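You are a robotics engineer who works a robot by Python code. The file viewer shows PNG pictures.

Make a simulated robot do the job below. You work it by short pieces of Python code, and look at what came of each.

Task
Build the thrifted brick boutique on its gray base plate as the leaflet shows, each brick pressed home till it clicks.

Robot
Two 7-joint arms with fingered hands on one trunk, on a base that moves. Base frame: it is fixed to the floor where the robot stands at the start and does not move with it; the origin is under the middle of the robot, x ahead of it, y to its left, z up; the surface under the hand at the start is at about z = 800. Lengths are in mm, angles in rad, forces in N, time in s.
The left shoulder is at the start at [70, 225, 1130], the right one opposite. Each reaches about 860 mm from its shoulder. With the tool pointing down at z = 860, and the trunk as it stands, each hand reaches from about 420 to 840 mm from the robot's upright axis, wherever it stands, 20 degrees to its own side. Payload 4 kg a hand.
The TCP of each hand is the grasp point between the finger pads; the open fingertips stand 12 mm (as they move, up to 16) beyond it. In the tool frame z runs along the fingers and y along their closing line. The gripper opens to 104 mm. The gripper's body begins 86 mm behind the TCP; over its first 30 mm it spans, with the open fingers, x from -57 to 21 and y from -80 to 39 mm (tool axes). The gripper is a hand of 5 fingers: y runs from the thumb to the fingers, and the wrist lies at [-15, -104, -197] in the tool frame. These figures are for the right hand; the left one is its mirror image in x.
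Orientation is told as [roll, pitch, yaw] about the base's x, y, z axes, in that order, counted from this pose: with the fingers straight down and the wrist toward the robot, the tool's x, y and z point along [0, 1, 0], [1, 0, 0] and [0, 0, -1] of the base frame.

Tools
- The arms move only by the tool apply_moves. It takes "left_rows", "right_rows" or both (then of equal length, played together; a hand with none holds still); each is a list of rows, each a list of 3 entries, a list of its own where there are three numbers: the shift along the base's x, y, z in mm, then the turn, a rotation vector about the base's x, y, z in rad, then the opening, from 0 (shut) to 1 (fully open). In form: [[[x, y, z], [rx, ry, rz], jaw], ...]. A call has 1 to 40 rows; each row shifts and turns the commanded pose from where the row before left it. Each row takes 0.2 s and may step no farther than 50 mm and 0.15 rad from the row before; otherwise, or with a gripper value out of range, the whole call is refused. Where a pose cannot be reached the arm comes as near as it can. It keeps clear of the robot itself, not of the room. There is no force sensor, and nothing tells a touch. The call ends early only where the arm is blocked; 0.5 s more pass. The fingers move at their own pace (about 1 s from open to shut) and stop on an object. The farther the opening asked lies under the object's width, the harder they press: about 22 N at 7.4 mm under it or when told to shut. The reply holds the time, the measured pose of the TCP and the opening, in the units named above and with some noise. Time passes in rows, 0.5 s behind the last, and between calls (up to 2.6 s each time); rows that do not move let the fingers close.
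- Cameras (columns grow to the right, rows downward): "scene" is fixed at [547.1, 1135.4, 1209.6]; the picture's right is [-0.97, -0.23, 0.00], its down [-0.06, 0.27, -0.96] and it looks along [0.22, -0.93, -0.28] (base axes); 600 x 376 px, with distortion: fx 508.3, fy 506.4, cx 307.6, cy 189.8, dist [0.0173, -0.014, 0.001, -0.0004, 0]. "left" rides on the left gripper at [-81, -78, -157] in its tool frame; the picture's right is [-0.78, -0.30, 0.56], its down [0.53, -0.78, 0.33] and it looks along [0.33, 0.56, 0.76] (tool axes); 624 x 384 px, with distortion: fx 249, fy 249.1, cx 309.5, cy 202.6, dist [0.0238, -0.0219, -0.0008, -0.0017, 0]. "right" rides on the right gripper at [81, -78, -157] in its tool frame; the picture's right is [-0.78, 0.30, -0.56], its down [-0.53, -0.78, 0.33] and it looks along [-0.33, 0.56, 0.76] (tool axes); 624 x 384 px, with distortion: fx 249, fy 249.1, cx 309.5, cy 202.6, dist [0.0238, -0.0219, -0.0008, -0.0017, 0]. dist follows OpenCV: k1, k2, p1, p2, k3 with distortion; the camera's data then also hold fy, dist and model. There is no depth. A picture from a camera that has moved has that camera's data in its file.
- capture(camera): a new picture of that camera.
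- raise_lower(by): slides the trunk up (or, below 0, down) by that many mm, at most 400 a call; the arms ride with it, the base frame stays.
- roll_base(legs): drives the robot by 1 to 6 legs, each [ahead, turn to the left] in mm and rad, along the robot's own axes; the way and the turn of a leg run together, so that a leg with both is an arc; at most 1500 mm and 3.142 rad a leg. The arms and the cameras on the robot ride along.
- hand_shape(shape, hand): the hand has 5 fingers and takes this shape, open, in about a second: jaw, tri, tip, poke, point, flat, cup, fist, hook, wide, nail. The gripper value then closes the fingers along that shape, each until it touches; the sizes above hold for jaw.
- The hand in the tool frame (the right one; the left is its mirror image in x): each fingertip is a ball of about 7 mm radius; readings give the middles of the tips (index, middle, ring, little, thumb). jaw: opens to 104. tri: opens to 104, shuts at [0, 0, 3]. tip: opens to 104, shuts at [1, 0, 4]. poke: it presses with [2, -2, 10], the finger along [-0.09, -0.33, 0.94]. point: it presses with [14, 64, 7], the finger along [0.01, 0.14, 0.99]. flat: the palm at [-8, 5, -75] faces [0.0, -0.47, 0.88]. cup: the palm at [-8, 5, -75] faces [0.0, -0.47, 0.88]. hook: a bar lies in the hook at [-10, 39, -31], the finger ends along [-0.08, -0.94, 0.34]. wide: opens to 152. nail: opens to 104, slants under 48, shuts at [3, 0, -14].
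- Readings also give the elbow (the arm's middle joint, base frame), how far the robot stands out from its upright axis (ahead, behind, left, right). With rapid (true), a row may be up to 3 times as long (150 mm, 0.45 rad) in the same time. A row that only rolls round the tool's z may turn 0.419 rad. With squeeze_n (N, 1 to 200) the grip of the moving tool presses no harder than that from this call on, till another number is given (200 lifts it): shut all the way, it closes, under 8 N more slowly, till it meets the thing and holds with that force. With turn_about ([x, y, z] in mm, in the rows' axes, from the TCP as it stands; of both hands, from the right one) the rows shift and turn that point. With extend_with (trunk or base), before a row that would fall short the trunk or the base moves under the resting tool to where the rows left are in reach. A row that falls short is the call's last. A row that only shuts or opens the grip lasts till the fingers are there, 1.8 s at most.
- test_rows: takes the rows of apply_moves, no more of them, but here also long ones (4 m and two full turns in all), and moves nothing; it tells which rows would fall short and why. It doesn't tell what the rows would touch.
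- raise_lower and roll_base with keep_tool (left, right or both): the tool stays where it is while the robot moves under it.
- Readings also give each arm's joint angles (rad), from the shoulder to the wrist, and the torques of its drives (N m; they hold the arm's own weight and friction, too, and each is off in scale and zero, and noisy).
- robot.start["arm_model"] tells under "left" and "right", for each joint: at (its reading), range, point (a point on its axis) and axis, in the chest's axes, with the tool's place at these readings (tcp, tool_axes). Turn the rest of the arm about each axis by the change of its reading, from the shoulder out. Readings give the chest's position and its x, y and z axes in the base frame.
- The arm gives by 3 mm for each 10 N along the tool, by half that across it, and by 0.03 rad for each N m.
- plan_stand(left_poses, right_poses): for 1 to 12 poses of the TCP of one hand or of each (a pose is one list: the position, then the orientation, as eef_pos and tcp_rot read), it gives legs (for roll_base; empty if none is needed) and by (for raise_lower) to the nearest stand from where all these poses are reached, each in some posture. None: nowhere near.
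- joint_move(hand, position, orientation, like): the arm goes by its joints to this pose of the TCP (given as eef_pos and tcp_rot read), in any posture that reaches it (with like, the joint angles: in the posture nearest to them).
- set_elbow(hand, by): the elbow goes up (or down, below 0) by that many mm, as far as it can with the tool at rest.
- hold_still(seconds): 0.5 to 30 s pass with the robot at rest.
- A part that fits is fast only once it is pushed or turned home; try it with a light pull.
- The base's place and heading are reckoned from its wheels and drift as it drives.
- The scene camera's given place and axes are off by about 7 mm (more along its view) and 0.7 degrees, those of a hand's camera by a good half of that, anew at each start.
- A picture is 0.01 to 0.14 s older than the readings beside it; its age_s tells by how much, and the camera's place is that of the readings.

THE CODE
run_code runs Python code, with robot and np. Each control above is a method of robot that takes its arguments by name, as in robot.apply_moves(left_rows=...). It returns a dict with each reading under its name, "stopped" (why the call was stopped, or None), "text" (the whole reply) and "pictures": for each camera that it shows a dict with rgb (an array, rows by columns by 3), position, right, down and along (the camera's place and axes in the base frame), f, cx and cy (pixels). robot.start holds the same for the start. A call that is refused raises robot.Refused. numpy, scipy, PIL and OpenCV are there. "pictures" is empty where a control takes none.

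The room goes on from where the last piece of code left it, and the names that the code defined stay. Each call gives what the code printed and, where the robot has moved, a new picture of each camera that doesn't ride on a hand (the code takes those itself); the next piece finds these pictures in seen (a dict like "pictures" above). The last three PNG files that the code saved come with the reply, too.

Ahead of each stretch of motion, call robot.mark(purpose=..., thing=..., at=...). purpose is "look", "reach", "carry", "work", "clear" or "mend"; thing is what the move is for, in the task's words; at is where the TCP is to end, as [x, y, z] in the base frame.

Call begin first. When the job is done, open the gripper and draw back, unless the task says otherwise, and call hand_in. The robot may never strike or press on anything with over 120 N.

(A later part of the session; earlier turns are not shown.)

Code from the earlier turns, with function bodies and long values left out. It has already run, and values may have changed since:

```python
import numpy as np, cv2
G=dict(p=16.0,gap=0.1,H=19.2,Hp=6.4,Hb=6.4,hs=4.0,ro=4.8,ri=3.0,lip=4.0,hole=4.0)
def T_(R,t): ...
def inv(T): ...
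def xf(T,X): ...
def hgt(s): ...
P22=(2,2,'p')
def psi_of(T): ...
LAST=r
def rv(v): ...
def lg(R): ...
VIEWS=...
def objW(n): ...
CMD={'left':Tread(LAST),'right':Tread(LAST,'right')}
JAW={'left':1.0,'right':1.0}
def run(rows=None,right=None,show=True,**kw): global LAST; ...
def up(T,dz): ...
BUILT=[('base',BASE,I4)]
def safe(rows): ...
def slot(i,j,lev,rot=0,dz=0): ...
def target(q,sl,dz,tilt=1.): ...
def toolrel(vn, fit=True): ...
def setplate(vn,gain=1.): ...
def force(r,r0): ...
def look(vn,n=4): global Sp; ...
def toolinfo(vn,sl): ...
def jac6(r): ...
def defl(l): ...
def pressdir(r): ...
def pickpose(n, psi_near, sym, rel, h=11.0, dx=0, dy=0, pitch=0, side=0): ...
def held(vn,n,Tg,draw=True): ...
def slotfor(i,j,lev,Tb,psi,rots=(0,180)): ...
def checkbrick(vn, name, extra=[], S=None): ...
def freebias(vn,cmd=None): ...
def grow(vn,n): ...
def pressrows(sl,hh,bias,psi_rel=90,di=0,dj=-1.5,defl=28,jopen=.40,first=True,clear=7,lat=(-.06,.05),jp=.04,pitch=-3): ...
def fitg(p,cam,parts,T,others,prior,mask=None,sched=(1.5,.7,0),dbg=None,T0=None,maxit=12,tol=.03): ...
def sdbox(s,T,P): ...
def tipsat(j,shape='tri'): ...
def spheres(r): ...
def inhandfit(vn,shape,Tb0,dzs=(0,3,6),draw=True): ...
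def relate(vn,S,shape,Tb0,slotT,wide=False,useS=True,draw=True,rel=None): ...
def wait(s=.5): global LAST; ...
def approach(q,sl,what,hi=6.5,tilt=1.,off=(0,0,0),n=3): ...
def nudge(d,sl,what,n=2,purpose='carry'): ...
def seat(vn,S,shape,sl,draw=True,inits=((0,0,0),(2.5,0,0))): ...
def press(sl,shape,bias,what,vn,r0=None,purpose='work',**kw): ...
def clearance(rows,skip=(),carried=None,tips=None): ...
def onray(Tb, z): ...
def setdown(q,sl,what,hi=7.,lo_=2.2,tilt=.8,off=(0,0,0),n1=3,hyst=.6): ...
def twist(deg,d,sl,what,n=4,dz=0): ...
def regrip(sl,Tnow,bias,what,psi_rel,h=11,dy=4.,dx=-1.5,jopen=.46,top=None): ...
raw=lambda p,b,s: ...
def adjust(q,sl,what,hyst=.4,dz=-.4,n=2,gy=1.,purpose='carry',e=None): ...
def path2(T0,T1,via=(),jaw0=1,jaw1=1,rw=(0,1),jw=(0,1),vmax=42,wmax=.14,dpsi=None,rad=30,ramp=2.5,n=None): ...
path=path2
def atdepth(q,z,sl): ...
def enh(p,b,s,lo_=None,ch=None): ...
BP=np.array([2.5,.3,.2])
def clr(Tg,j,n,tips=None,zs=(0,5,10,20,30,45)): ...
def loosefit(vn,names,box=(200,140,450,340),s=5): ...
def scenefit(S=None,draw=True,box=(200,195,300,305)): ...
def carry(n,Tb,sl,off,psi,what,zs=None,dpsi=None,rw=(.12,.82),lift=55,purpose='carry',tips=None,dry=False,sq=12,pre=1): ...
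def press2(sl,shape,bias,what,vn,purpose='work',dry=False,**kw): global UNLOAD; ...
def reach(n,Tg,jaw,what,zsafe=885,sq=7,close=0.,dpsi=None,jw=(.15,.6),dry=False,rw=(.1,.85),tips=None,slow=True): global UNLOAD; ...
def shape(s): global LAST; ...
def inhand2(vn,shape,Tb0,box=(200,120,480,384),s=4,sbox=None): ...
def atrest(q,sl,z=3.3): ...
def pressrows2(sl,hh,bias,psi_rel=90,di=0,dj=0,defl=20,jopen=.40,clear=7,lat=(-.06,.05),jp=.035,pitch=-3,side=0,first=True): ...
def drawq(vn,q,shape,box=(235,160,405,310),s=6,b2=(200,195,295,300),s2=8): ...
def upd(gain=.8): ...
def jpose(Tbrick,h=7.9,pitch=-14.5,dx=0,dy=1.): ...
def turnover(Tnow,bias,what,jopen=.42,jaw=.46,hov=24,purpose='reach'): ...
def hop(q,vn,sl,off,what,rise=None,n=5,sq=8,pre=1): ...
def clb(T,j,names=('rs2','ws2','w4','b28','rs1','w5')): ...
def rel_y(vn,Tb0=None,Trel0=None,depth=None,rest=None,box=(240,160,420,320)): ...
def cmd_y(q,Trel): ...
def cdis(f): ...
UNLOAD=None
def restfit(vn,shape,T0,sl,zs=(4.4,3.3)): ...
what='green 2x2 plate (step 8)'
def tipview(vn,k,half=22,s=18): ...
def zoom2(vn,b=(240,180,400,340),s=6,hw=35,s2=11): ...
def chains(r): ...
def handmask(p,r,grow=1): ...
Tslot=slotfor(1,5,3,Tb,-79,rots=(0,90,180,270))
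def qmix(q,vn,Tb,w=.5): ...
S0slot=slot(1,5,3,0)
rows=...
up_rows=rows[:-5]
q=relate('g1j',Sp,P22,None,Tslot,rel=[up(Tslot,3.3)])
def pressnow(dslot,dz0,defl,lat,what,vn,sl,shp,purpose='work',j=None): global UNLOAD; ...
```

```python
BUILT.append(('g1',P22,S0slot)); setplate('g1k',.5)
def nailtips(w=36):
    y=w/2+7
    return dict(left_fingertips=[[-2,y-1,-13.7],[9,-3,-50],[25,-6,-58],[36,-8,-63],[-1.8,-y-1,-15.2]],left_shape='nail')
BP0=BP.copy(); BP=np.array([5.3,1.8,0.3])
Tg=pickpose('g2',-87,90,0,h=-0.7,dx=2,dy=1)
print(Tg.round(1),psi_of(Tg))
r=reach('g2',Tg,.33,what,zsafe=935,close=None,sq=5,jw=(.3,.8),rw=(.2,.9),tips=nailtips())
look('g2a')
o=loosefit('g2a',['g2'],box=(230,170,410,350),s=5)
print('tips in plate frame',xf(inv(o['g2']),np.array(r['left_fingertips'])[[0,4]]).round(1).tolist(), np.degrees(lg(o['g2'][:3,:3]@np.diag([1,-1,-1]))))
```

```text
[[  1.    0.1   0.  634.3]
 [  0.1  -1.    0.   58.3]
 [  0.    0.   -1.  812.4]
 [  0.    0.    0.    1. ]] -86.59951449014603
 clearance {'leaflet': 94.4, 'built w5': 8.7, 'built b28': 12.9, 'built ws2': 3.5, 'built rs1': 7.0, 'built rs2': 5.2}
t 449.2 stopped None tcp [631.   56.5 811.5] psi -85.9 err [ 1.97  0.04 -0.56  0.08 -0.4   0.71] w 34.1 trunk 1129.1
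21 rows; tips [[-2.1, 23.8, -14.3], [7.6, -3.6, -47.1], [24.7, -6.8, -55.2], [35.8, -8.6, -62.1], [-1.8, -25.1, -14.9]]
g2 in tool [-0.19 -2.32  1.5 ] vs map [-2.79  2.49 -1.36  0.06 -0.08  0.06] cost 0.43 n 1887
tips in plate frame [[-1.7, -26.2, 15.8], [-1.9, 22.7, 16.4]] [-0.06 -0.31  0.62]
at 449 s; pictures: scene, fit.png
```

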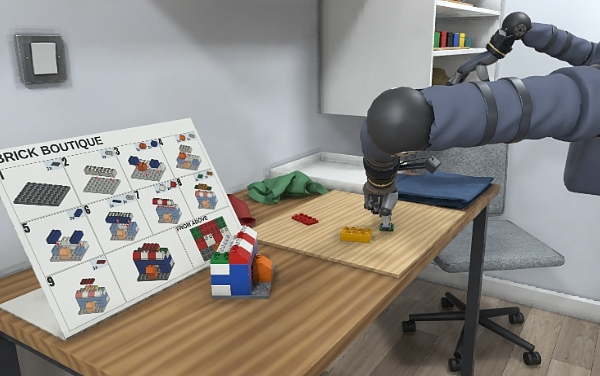

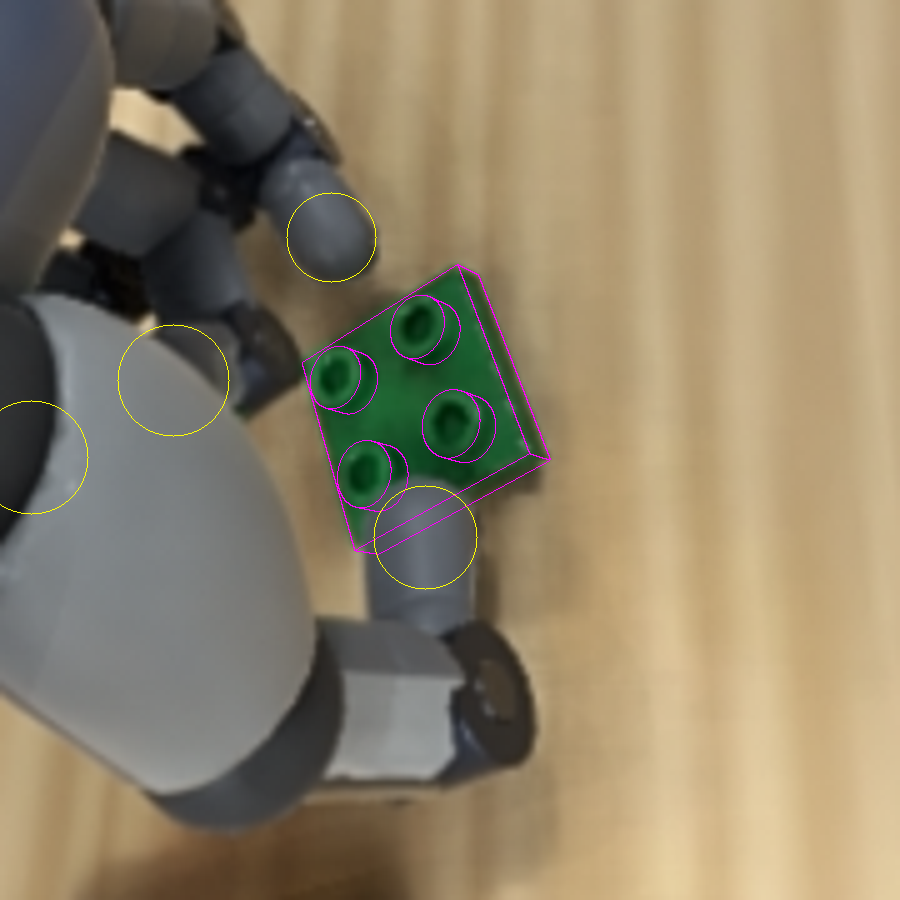

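```python
d=CMD['left'][:3,:3]@np.array([1.7,-1.3,3.2])
robot.mark(purpose='reach',thing=what,at=(CMD['left'][:3,3]+d).tolist())
r=run([[list(d),[0,0,0],.33],[[0,0,0],[0,0,0],.33],[[0,0,0],[0,0,0],0.]],squeeze_n=5); print(r['left_fingertips'])
look('g2b')
o=loosefit('g2b',['g2'],box=(230,170,410,350),s=5)
tpp=xf(inv(o['g2']),np.array(r['left_fingertips'])[[0,4]]); print('tips in plate frame',tpp.round(1).tolist())
Tb=o['g2'].copy()
if 24<r['left_gripper_width']<28.5 and tpp[:,2].max()<14.8 and tpp[:,2].min()>11.5:
    robot.mark(purpose='carry',thing=what,at=(CMD['left'][:3,3]+[0,0,8]).tolist())
    r=run([[[0,0,3],[0,0,0],0.],[[0,0,5],[0,0,0],0.]],squeeze_n=5); print(r['left_fingertips'])
    Tb2=inhand2('g2c',P22,Tb,box=(230,170,410,350),s=5)
```

```text
t 451.0 stopped None tcp [632.1  59.6 809.3] psi -85.9 err [ 1.45  1.74  0.44  0.08 -0.4   0.71] w 18.4 trunk 1129.1
[[-2.4, 13.8, -13.5], [7.4, -3.3, -50.3], [25.3, -6.8, -58.5], [35.3, -7.5, -65.0], [-2.5, -17.7, -14.6]]
g2 in tool [-2.36 -1.46  0.08] vs map [-4.45  2.63 -0.54 -0.08 -0.02  0.92] cost 0.35 n 1511
tips in plate frame [[-0.2, -15.3, 13.6], [-0.1, 16.2, 14.7]]
at 451 s; pictures: scene, fit.png
```

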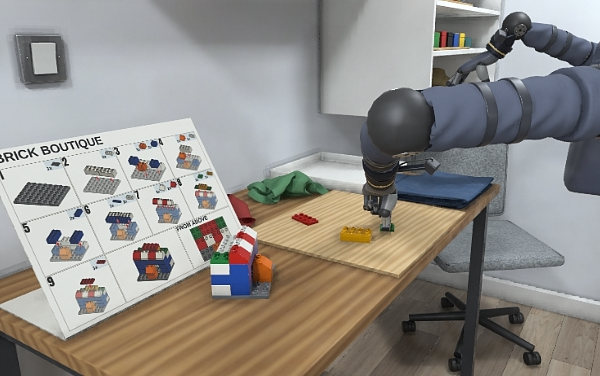

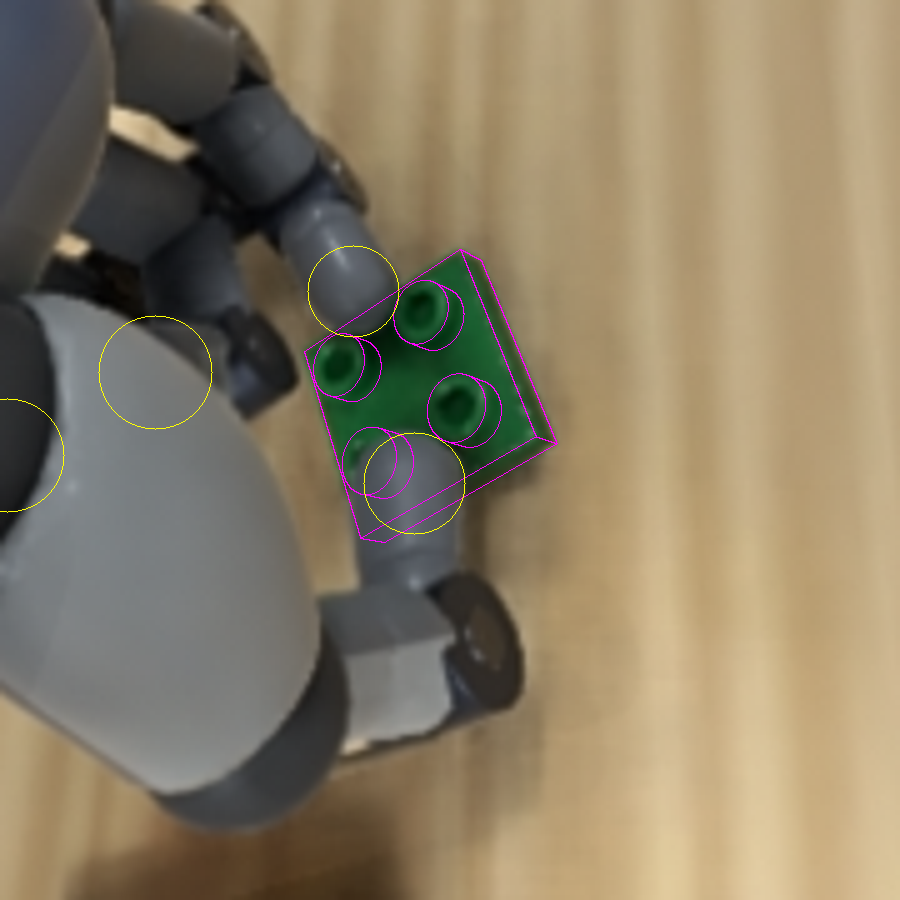

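```python
robot.mark(purpose='carry',thing=what,at=(CMD['left'][:3,3]+[0,0,8]).tolist())
r=run([[[0,0,3],[0,0,0],0.],[[0,0,5],[0,0,0],0.]],squeeze_n=5); print(r['left_fingertips'])
Tb2=inhand2('g2c',P22,Tb,box=(230,170,410,350),s=5)
print(Tb[:3,3])
```

```text
t 451.9 stopped None tcp [633.3  59.1 816.1] psi -85.9 err [ 2.65  1.24 -0.76 -0.03 -0.4   0.71] w 15.9 trunk 1129.1
[[-3.1, 14.8, -12.8], [8.4, -4.7, -54.2], [25.0, -6.0, -60.8], [36.9, -6.8, -67.5], [-2.4, -17.5, -15.5]]
 in hand [-1.87 -0.54  1.21] turn [ 0.8   0.31 -1.37] cost 0.33
 tips in brick frame  [[-1.7, -15.1, 14.2], [10.4, 4.6, 55.4], [-0.0, 17.2, 16.5]]
[-2.36 -1.46  0.08]
at 452 s; pictures: scene, fit.png
```

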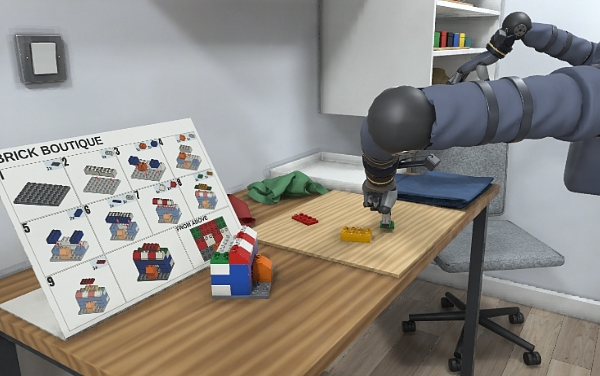

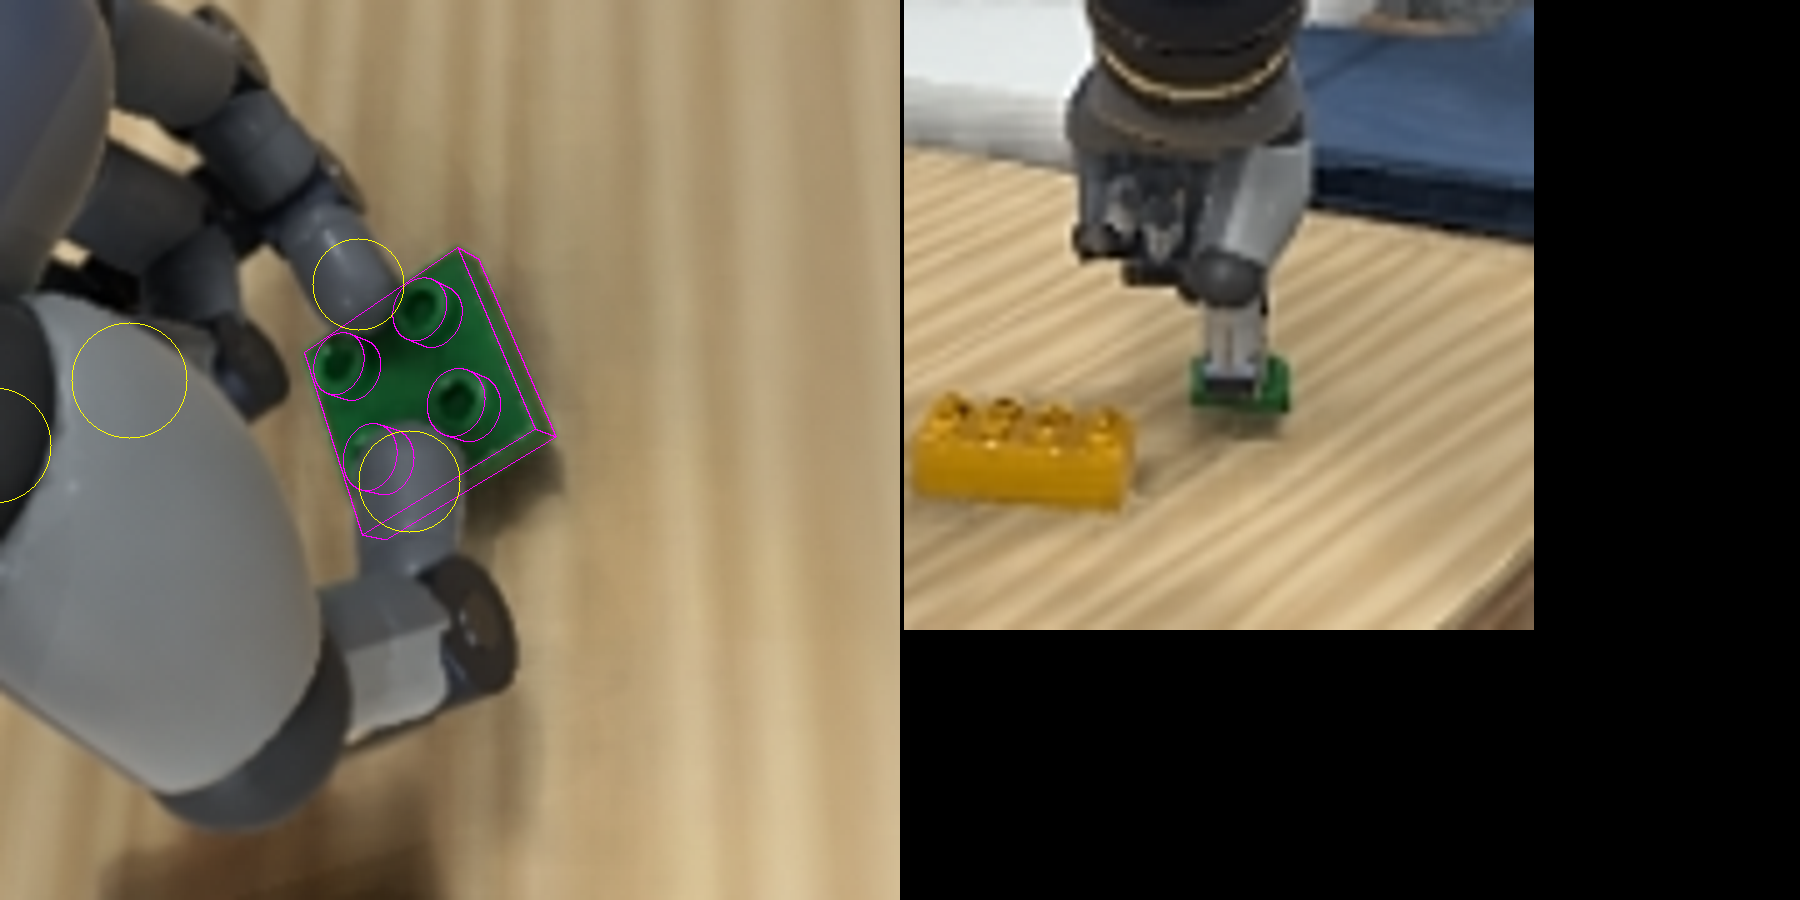

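```python
wait(1.5); print(LAST['left_gripper_width'],LAST['left_fingertips'])
Tb3=inhand2('g2d',P22,Tb2,box=(230,170,410,350),s=5)
a=VIEWS['g2c']['p']['rgb'].astype(float);b=VIEWS['g2d']['p']['rgb'].astype(float)
print(np.abs(a-b)[210:290,280:350].mean())
```

```text
t 453.4 err [ 2.85  1.34 -0.86] w 15.9 tips [[-3.1, 14.8, -12.8], [8.4, -4.7, -54.2]] [-2.4, -17.5, -15.5]
15.9 [[-3.1, 14.8, -12.8], [8.4, -4.7, -54.2], [25.0, -6.0, -60.8], [36.9, -6.8, -67.5], [-2.4, -17.5, -15.5]]
 in hand [-1.89 -0.6   1.12] turn [ 0.18  0.01 -0.12] cost 0.34
 tips in brick frame  [[-1.7, -15.1, 14.2], [10.4, 4.7, 55.3], [0.0, 17.2, 16.3]]
1.7944047619047618
at 453 s; pictures: scene, fit.png
```

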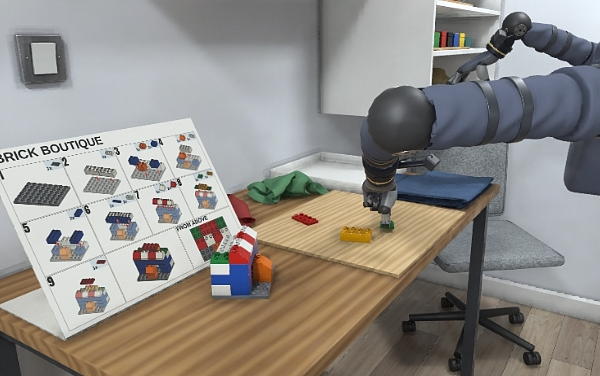

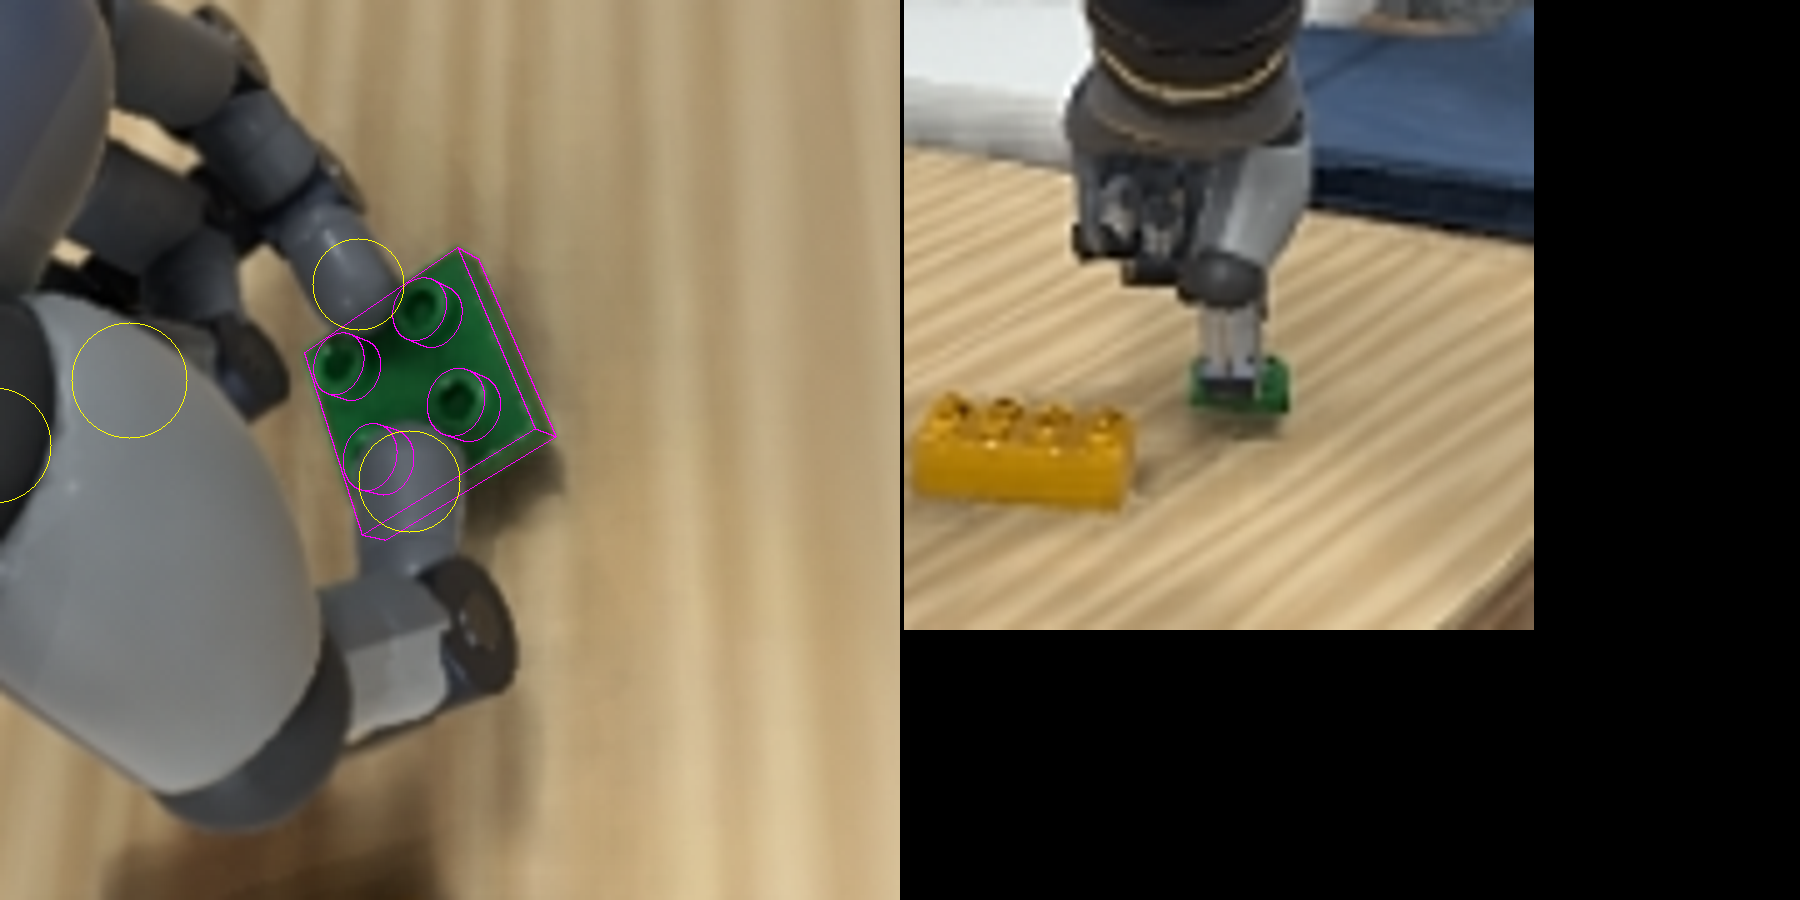

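```python
Tb=Tb3
Tslot=slotfor(7,5,3,Tb,-79,rots=(0,90,180,270)); print(Tslot.round(1)[:2])
BIAS=np.array([1.0,1.0,.3])
rows=carry('g2',Tb,Tslot,[0,7,12],-79,what,pre=0,sq=5,vmax=24,zs=930,dry=True)
carry('g2',Tb,Tslot,[0,7,12],-79,what,pre=0,sq=5,vmax=24,zs=930)
look('g2f')
q=relate('g2f',Sp,P22,Tb,Tslot); toolinfo('g2f',Tslot)
D=inv(Tslot)@toolrel('g2f')@Tb; print('by Tb',D[:3,3].round(2),np.degrees(lg(D[:3,:3])).round(2))
```

```text
[[ 0.  -1.   0.  47.7]
 [ 1.   0.   0.  31.8]]
 hover psi -79.7
 clearance {'leaflet': 46.5, 'built w4': 7.3, 'built b28': 9.6, 'built rs2': 6.3, 'built ws1': 6.2}
 hover psi -79.7
 clearance {'leaflet': 46.5, 'built w4': 7.3, 'built b28': 9.6, 'built rs2': 6.3, 'built ws1': 6.2}
t 459.0 stopped None tcp [905.8 329.2 879.1] psi -79.2 err [ 3.25  2.17  1.23 -0.04 -0.4   0.5 ] w 15.4 trunk 1134.0
26 rows; tips [[-2.5, 14.4, -14.1], [8.4, -4.7, -54.2], [25.0, -6.0, -60.8], [36.9, -6.8, -67.5], [-1.7, -17.4, -15.2]]
 hand cam: [ 8.44  0.3  11.19 -1.21 -1.07 -2.19] cost 0.61 structure cost 0.46 it 1
 scene   : [ 8.18 -0.59 12.99 -1.41 -0.53 -2.67] cost 0.79 n 182
 fused   : [ 7.5   1.35 13.13 -1.05 -0.66 -2.33] sd [0.25 0.29 0.47] | in hand [-2.21 -1.06  0.07] | plate [ 0.54 -0.43  0.95  0.72]
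 tool [-0.22  9.67 13.24] minus cmd [1.6  2.01 0.4 ]
by Tb [ 7.81  0.86 12.09] [-0.35 -0.43 -0.27]
at 459 s; pictures: scene, fit.png
```

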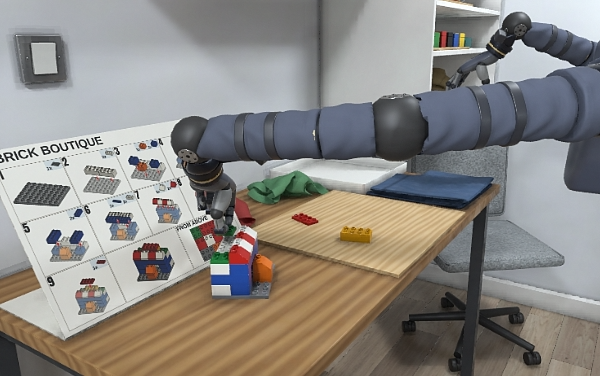

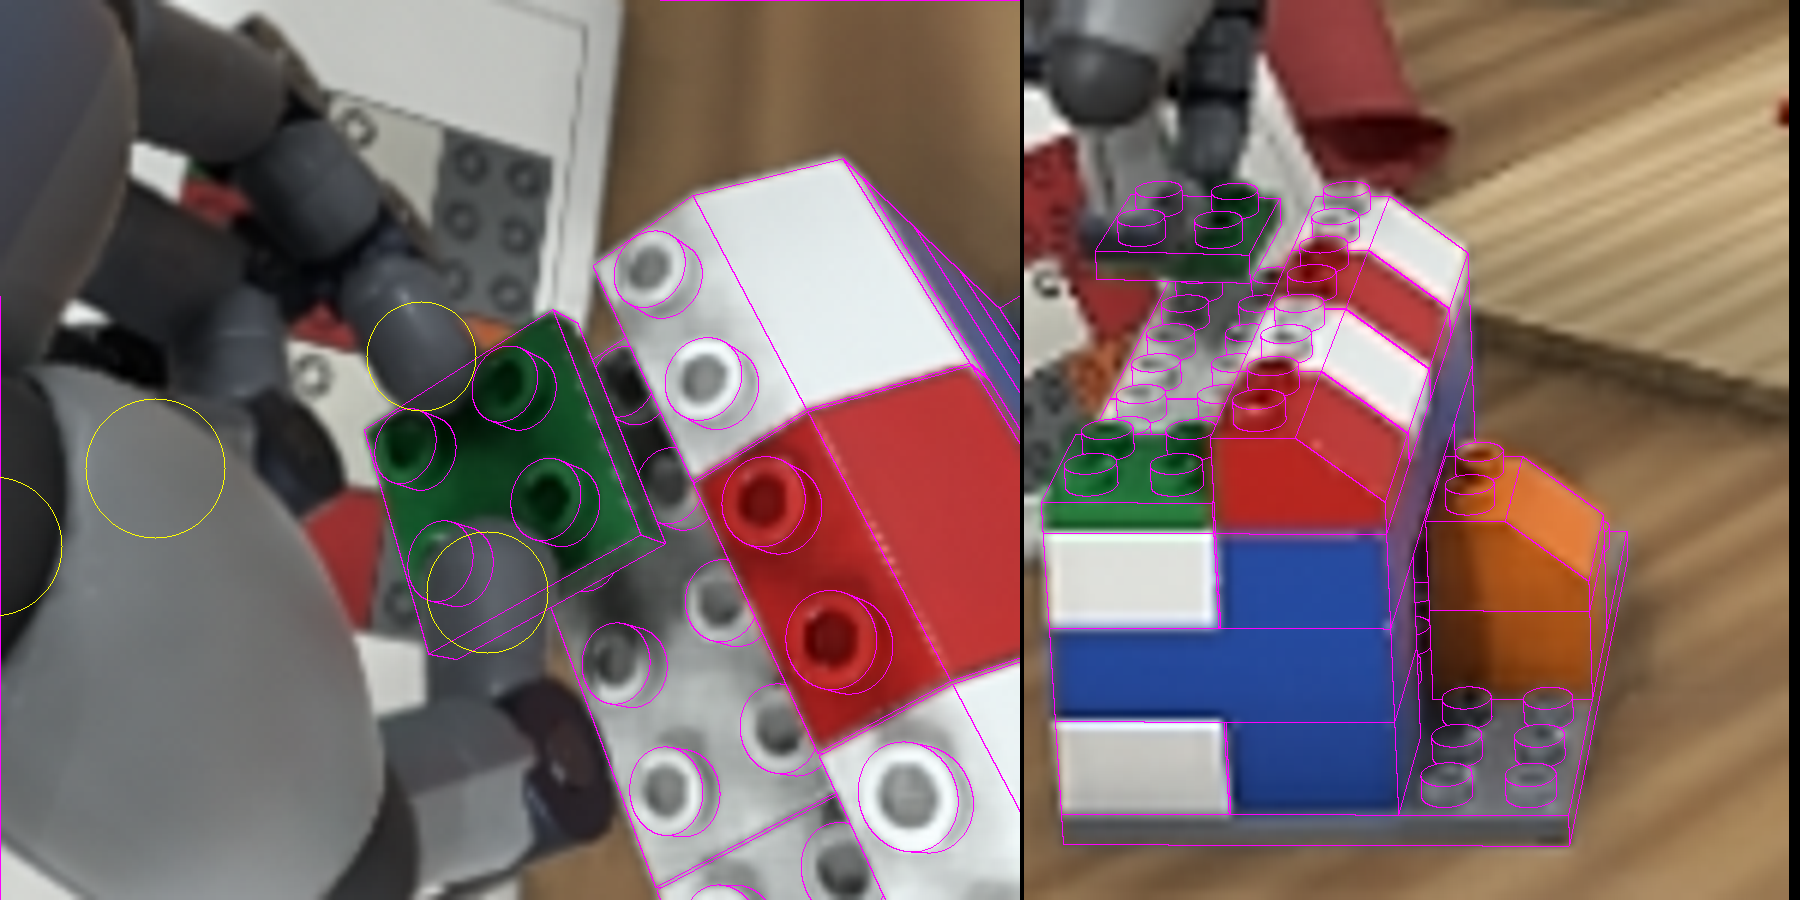

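```python
Tt=toolrel('g2f'); Tq=Tslot@T_(rv(np.radians([-.9,-.6,-2.2])),[7.8,.9,12.3]); qm=dict(T=Tq,Tb=inv(Tt)@Tq)
T1=target(qm,Tslot,5.6,0.7)
rows=path(CMD['left'],T1,jaw0=0,jaw1=0,n=4); safe(rows)
robot.mark(purpose='carry',thing=what,at=T1[:3,3].tolist()); r=run(rows)
look('g2g')
q=relate('g2g',Sp,P22,qm['Tb'],Tslot); toolinfo('g2g',Tslot)
D=inv(Tslot)@toolrel('g2g')@qm['Tb']; print('by Tb',D[:3,3].round(2),np.degrees(lg(D[:3,:3])).round(2))
```

```text
t 460.3 stopped None tcp [896.  326.  870.4] psi -77.2 err [ 0.87  1.41 -0.75 -0.02 -0.37  0.29] w 14.4 trunk 1127.6
 hand cam: [ 0.95  0.54  3.03 -1.37 -2.19 -0.6 ] cost 0.53 structure cost 0.45 it 1
 scene   : [ 0.94  0.5   3.1  -1.36 -2.18 -0.6 ] cost 1.35 n 151
 fused   : [ 1.08  0.41  2.83 -1.54 -2.33 -0.61] sd [0.62 0.65 1.19] | in hand [-1.31 -0.31  2.14] | plate [ 0.47 -1.26  0.76  0.21]
 tool [-0.13  2.38  4.97] minus cmd [ 1.91  2.84 -1.14]
by Tb [0.48 0.73 4.06] [-0.16 -0.13  0.26]
at 460 s; pictures: scene, fit.png
```

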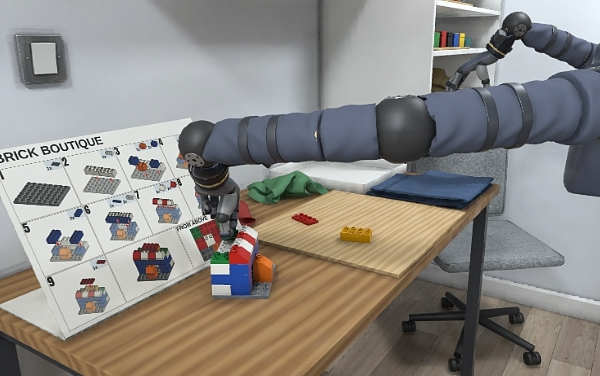

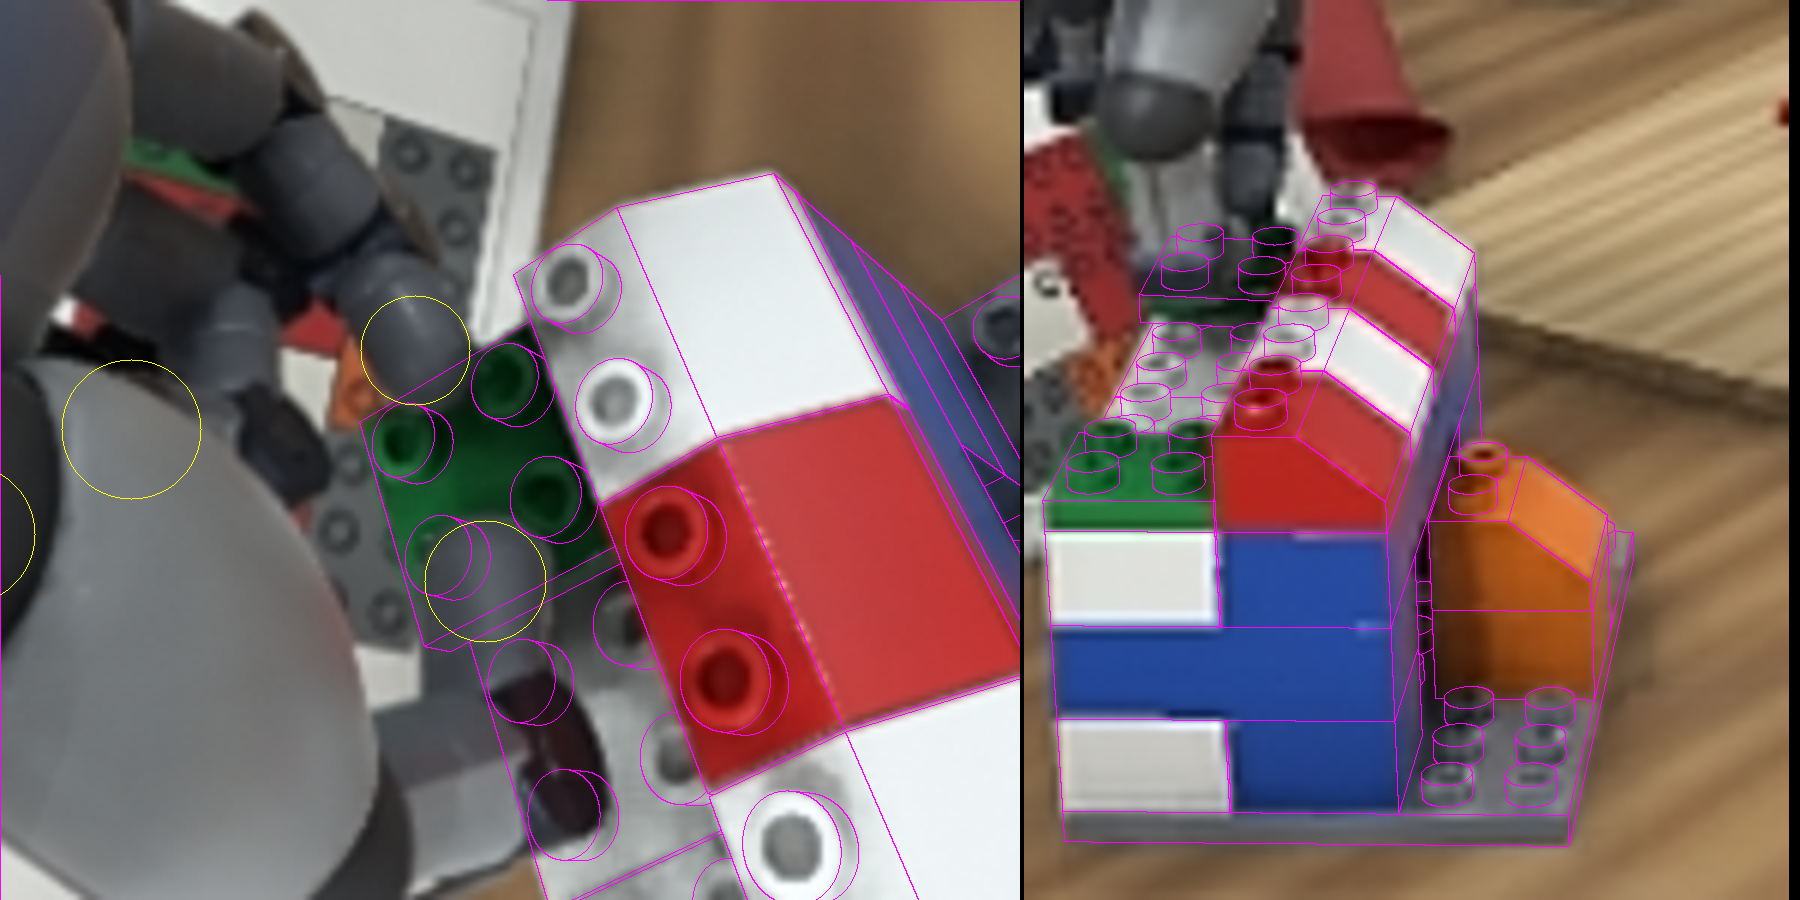

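```python
o=restfit('g2g',P22,q['T'],Tslot,(5.2,4.4,3.3)); print(LAST['left_fingertips'])
zoom2('g2g',b=(260,190,400,330),s=7)
```

```text
g2g z 5.2 [-0.44  1.9   5.2  -0.   -0.   -0.78] cost 0.528 1161
g2g z 4.4 [ 0.05  1.41  4.4  -0.   -0.   -1.05] cost 0.541 1154
g2g z 3.3 [ 0.63  0.78  3.3  -0.   -0.   -0.96] cost 0.540 1141
[[-2.5, 14.4, -14.1], [7.7, -1.9, -56.6], [25.5, -5.5, -62.8], [36.7, -6.3, -69.2], [-1.9, -16.8, -14.3]]
at 460 s; pictures: z.png
```

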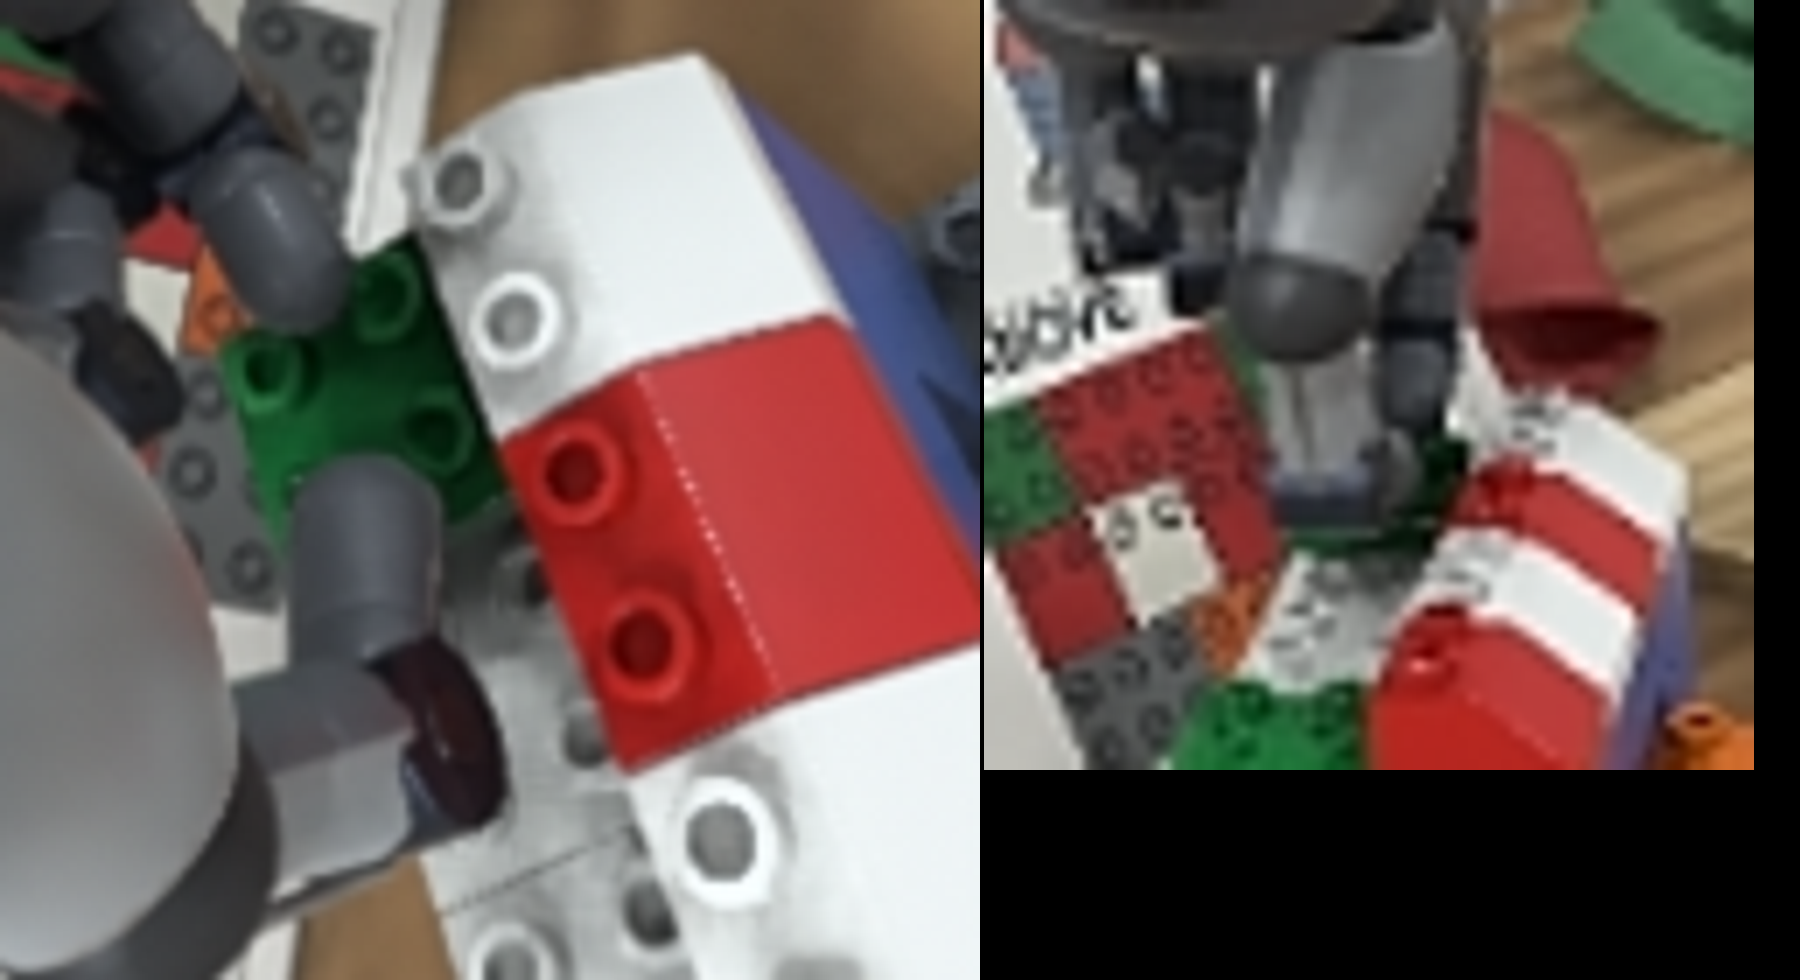

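```python
adjust(q,Tslot,what,hyst=.1,dz=-1.3,n=2,e=np.array([.0,1.35,4.4,0,0,-.6]))
look('g2h')
q=relate('g2h',Sp,P22,q['Tb'],Tslot); toolinfo('g2h',Tslot)
o=restfit('g2h',P22,q['T'],Tslot); print(LAST['left_fingertips'])
```

```text
t 461.0 stopped None tcp [897.7 326.  869.4] psi -76.6 err [ 2.27  2.81 -0.45  0.01 -0.25  0.27] w 14.4 trunk 1127.8
 hand cam: [ 2.28 -0.55  2.36 -0.7  -1.28  0.19] cost 0.49 structure cost 0.44 it 1
 scene   : [ 2.06 -1.01  3.14 -0.91 -1.28  0.23] cost 1.20 n 160
 fused   : [ 1.71  0.02  3.38 -0.42 -0.97  0.15] sd [0.45 0.49 0.83] | in hand [-2.2  -1.06  0.74] | plate [-0.65 -0.13  1.24  0.04]
 tool [1.   3.93 4.13] minus cmd [ 3.36  3.46 -0.68]
g2h z 4.4 [ 1.03  0.66  4.4   0.   -0.    0.06] cost 0.486 1236
g2h z 3.3 [ 1.6   0.04  3.3  -0.   -0.    0.11] cost 0.493 1228
[[-2.5, 14.4, -14.1], [7.8, -3.6, -57.4], [24.8, -4.9, -64.1], [36.9, -7.2, -69.2], [-1.9, -16.8, -14.3]]
at 461 s; pictures: scene, fit.png
```

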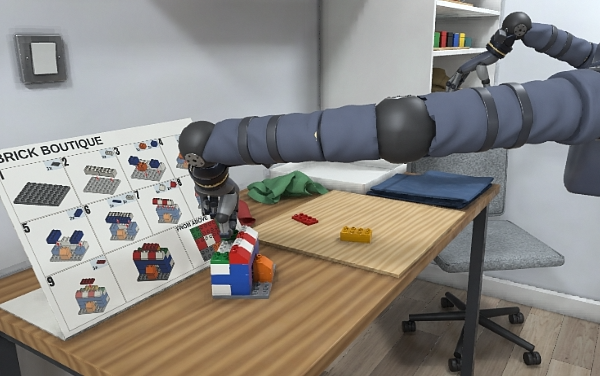

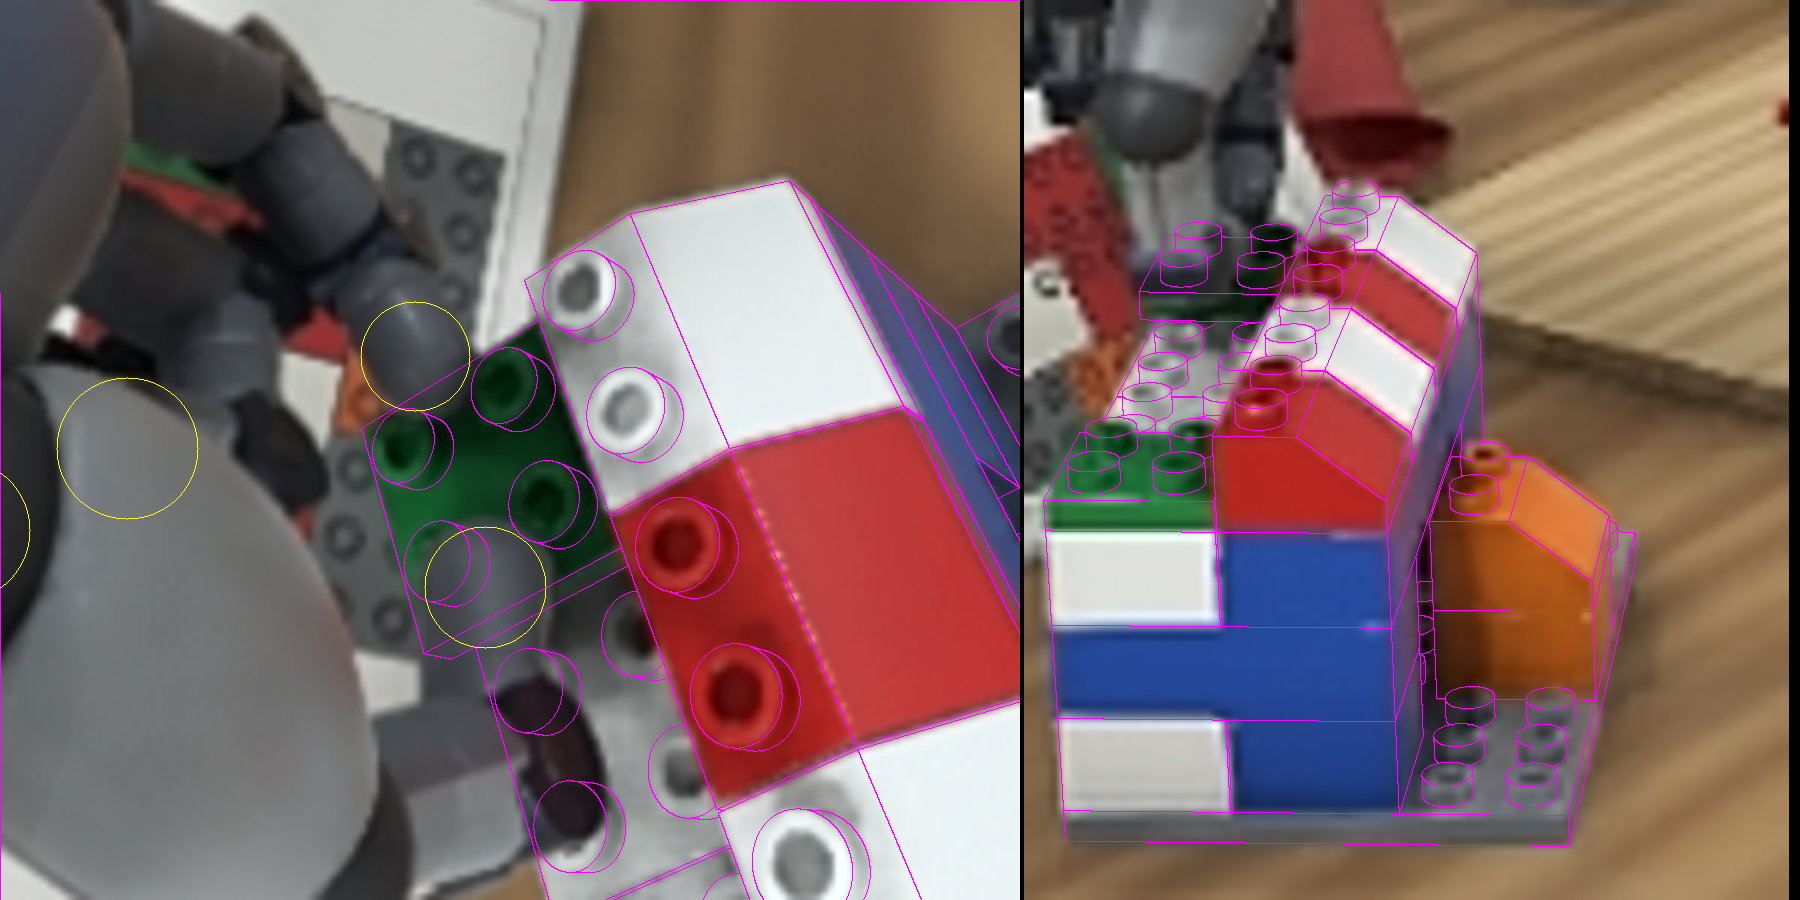

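```python
adjust(q,Tslot,what,hyst=.05,dz=-0.5,n=2,e=np.array([1.1,.62,4.4,0,0,0]))
look('g2i')
q=relate('g2i',Sp,P22,q['Tb'],Tslot); toolinfo('g2i',Tslot)
o=restfit('g2i',P22,q['T'],Tslot); print(LAST['left_fingertips'])
```

```text
t 461.7 stopped None tcp [896.8 322.9 868.4] psi -76.7 err [ 2.35  0.59 -0.95 -0.11 -0.22  0.21] w 14.4 trunk 1127.7
 hand cam: [ 0.54 -1.04  3.02 -0.62 -0.66  0.04] cost 0.53 structure cost 0.47 it 1
 scene   : [ 0.35 -1.34  3.41 -0.73 -0.67  0.08] cost 1.29 n 158
 fused   : [ 0.27 -0.77  3.51 -0.53 -0.53  0.01] sd [0.54 0.55 0.96] | in hand [-2.38 -1.22  0.49] | plate [ 0.11 -1.72  0.92 -0.  ]
 tool [1.93 2.67 4.01] minus cmd [ 3.31  3.16 -0.3 ]
g2i z 4.4 [-0.28 -0.22  4.4  -0.   -0.    0.03] cost 0.523 1149
g2i z 3.3 [ 0.34 -0.82  3.3  -0.   -0.   -0.13] cost 0.531 1142
[[-2.5, 14.4, -14.1], [7.8, -3.6, -57.4], [24.8, -4.9, -64.1], [36.9, -7.2, -69.2], [-1.9, -16.8, -14.3]]
at 462 s; pictures: scene, fit.png
```

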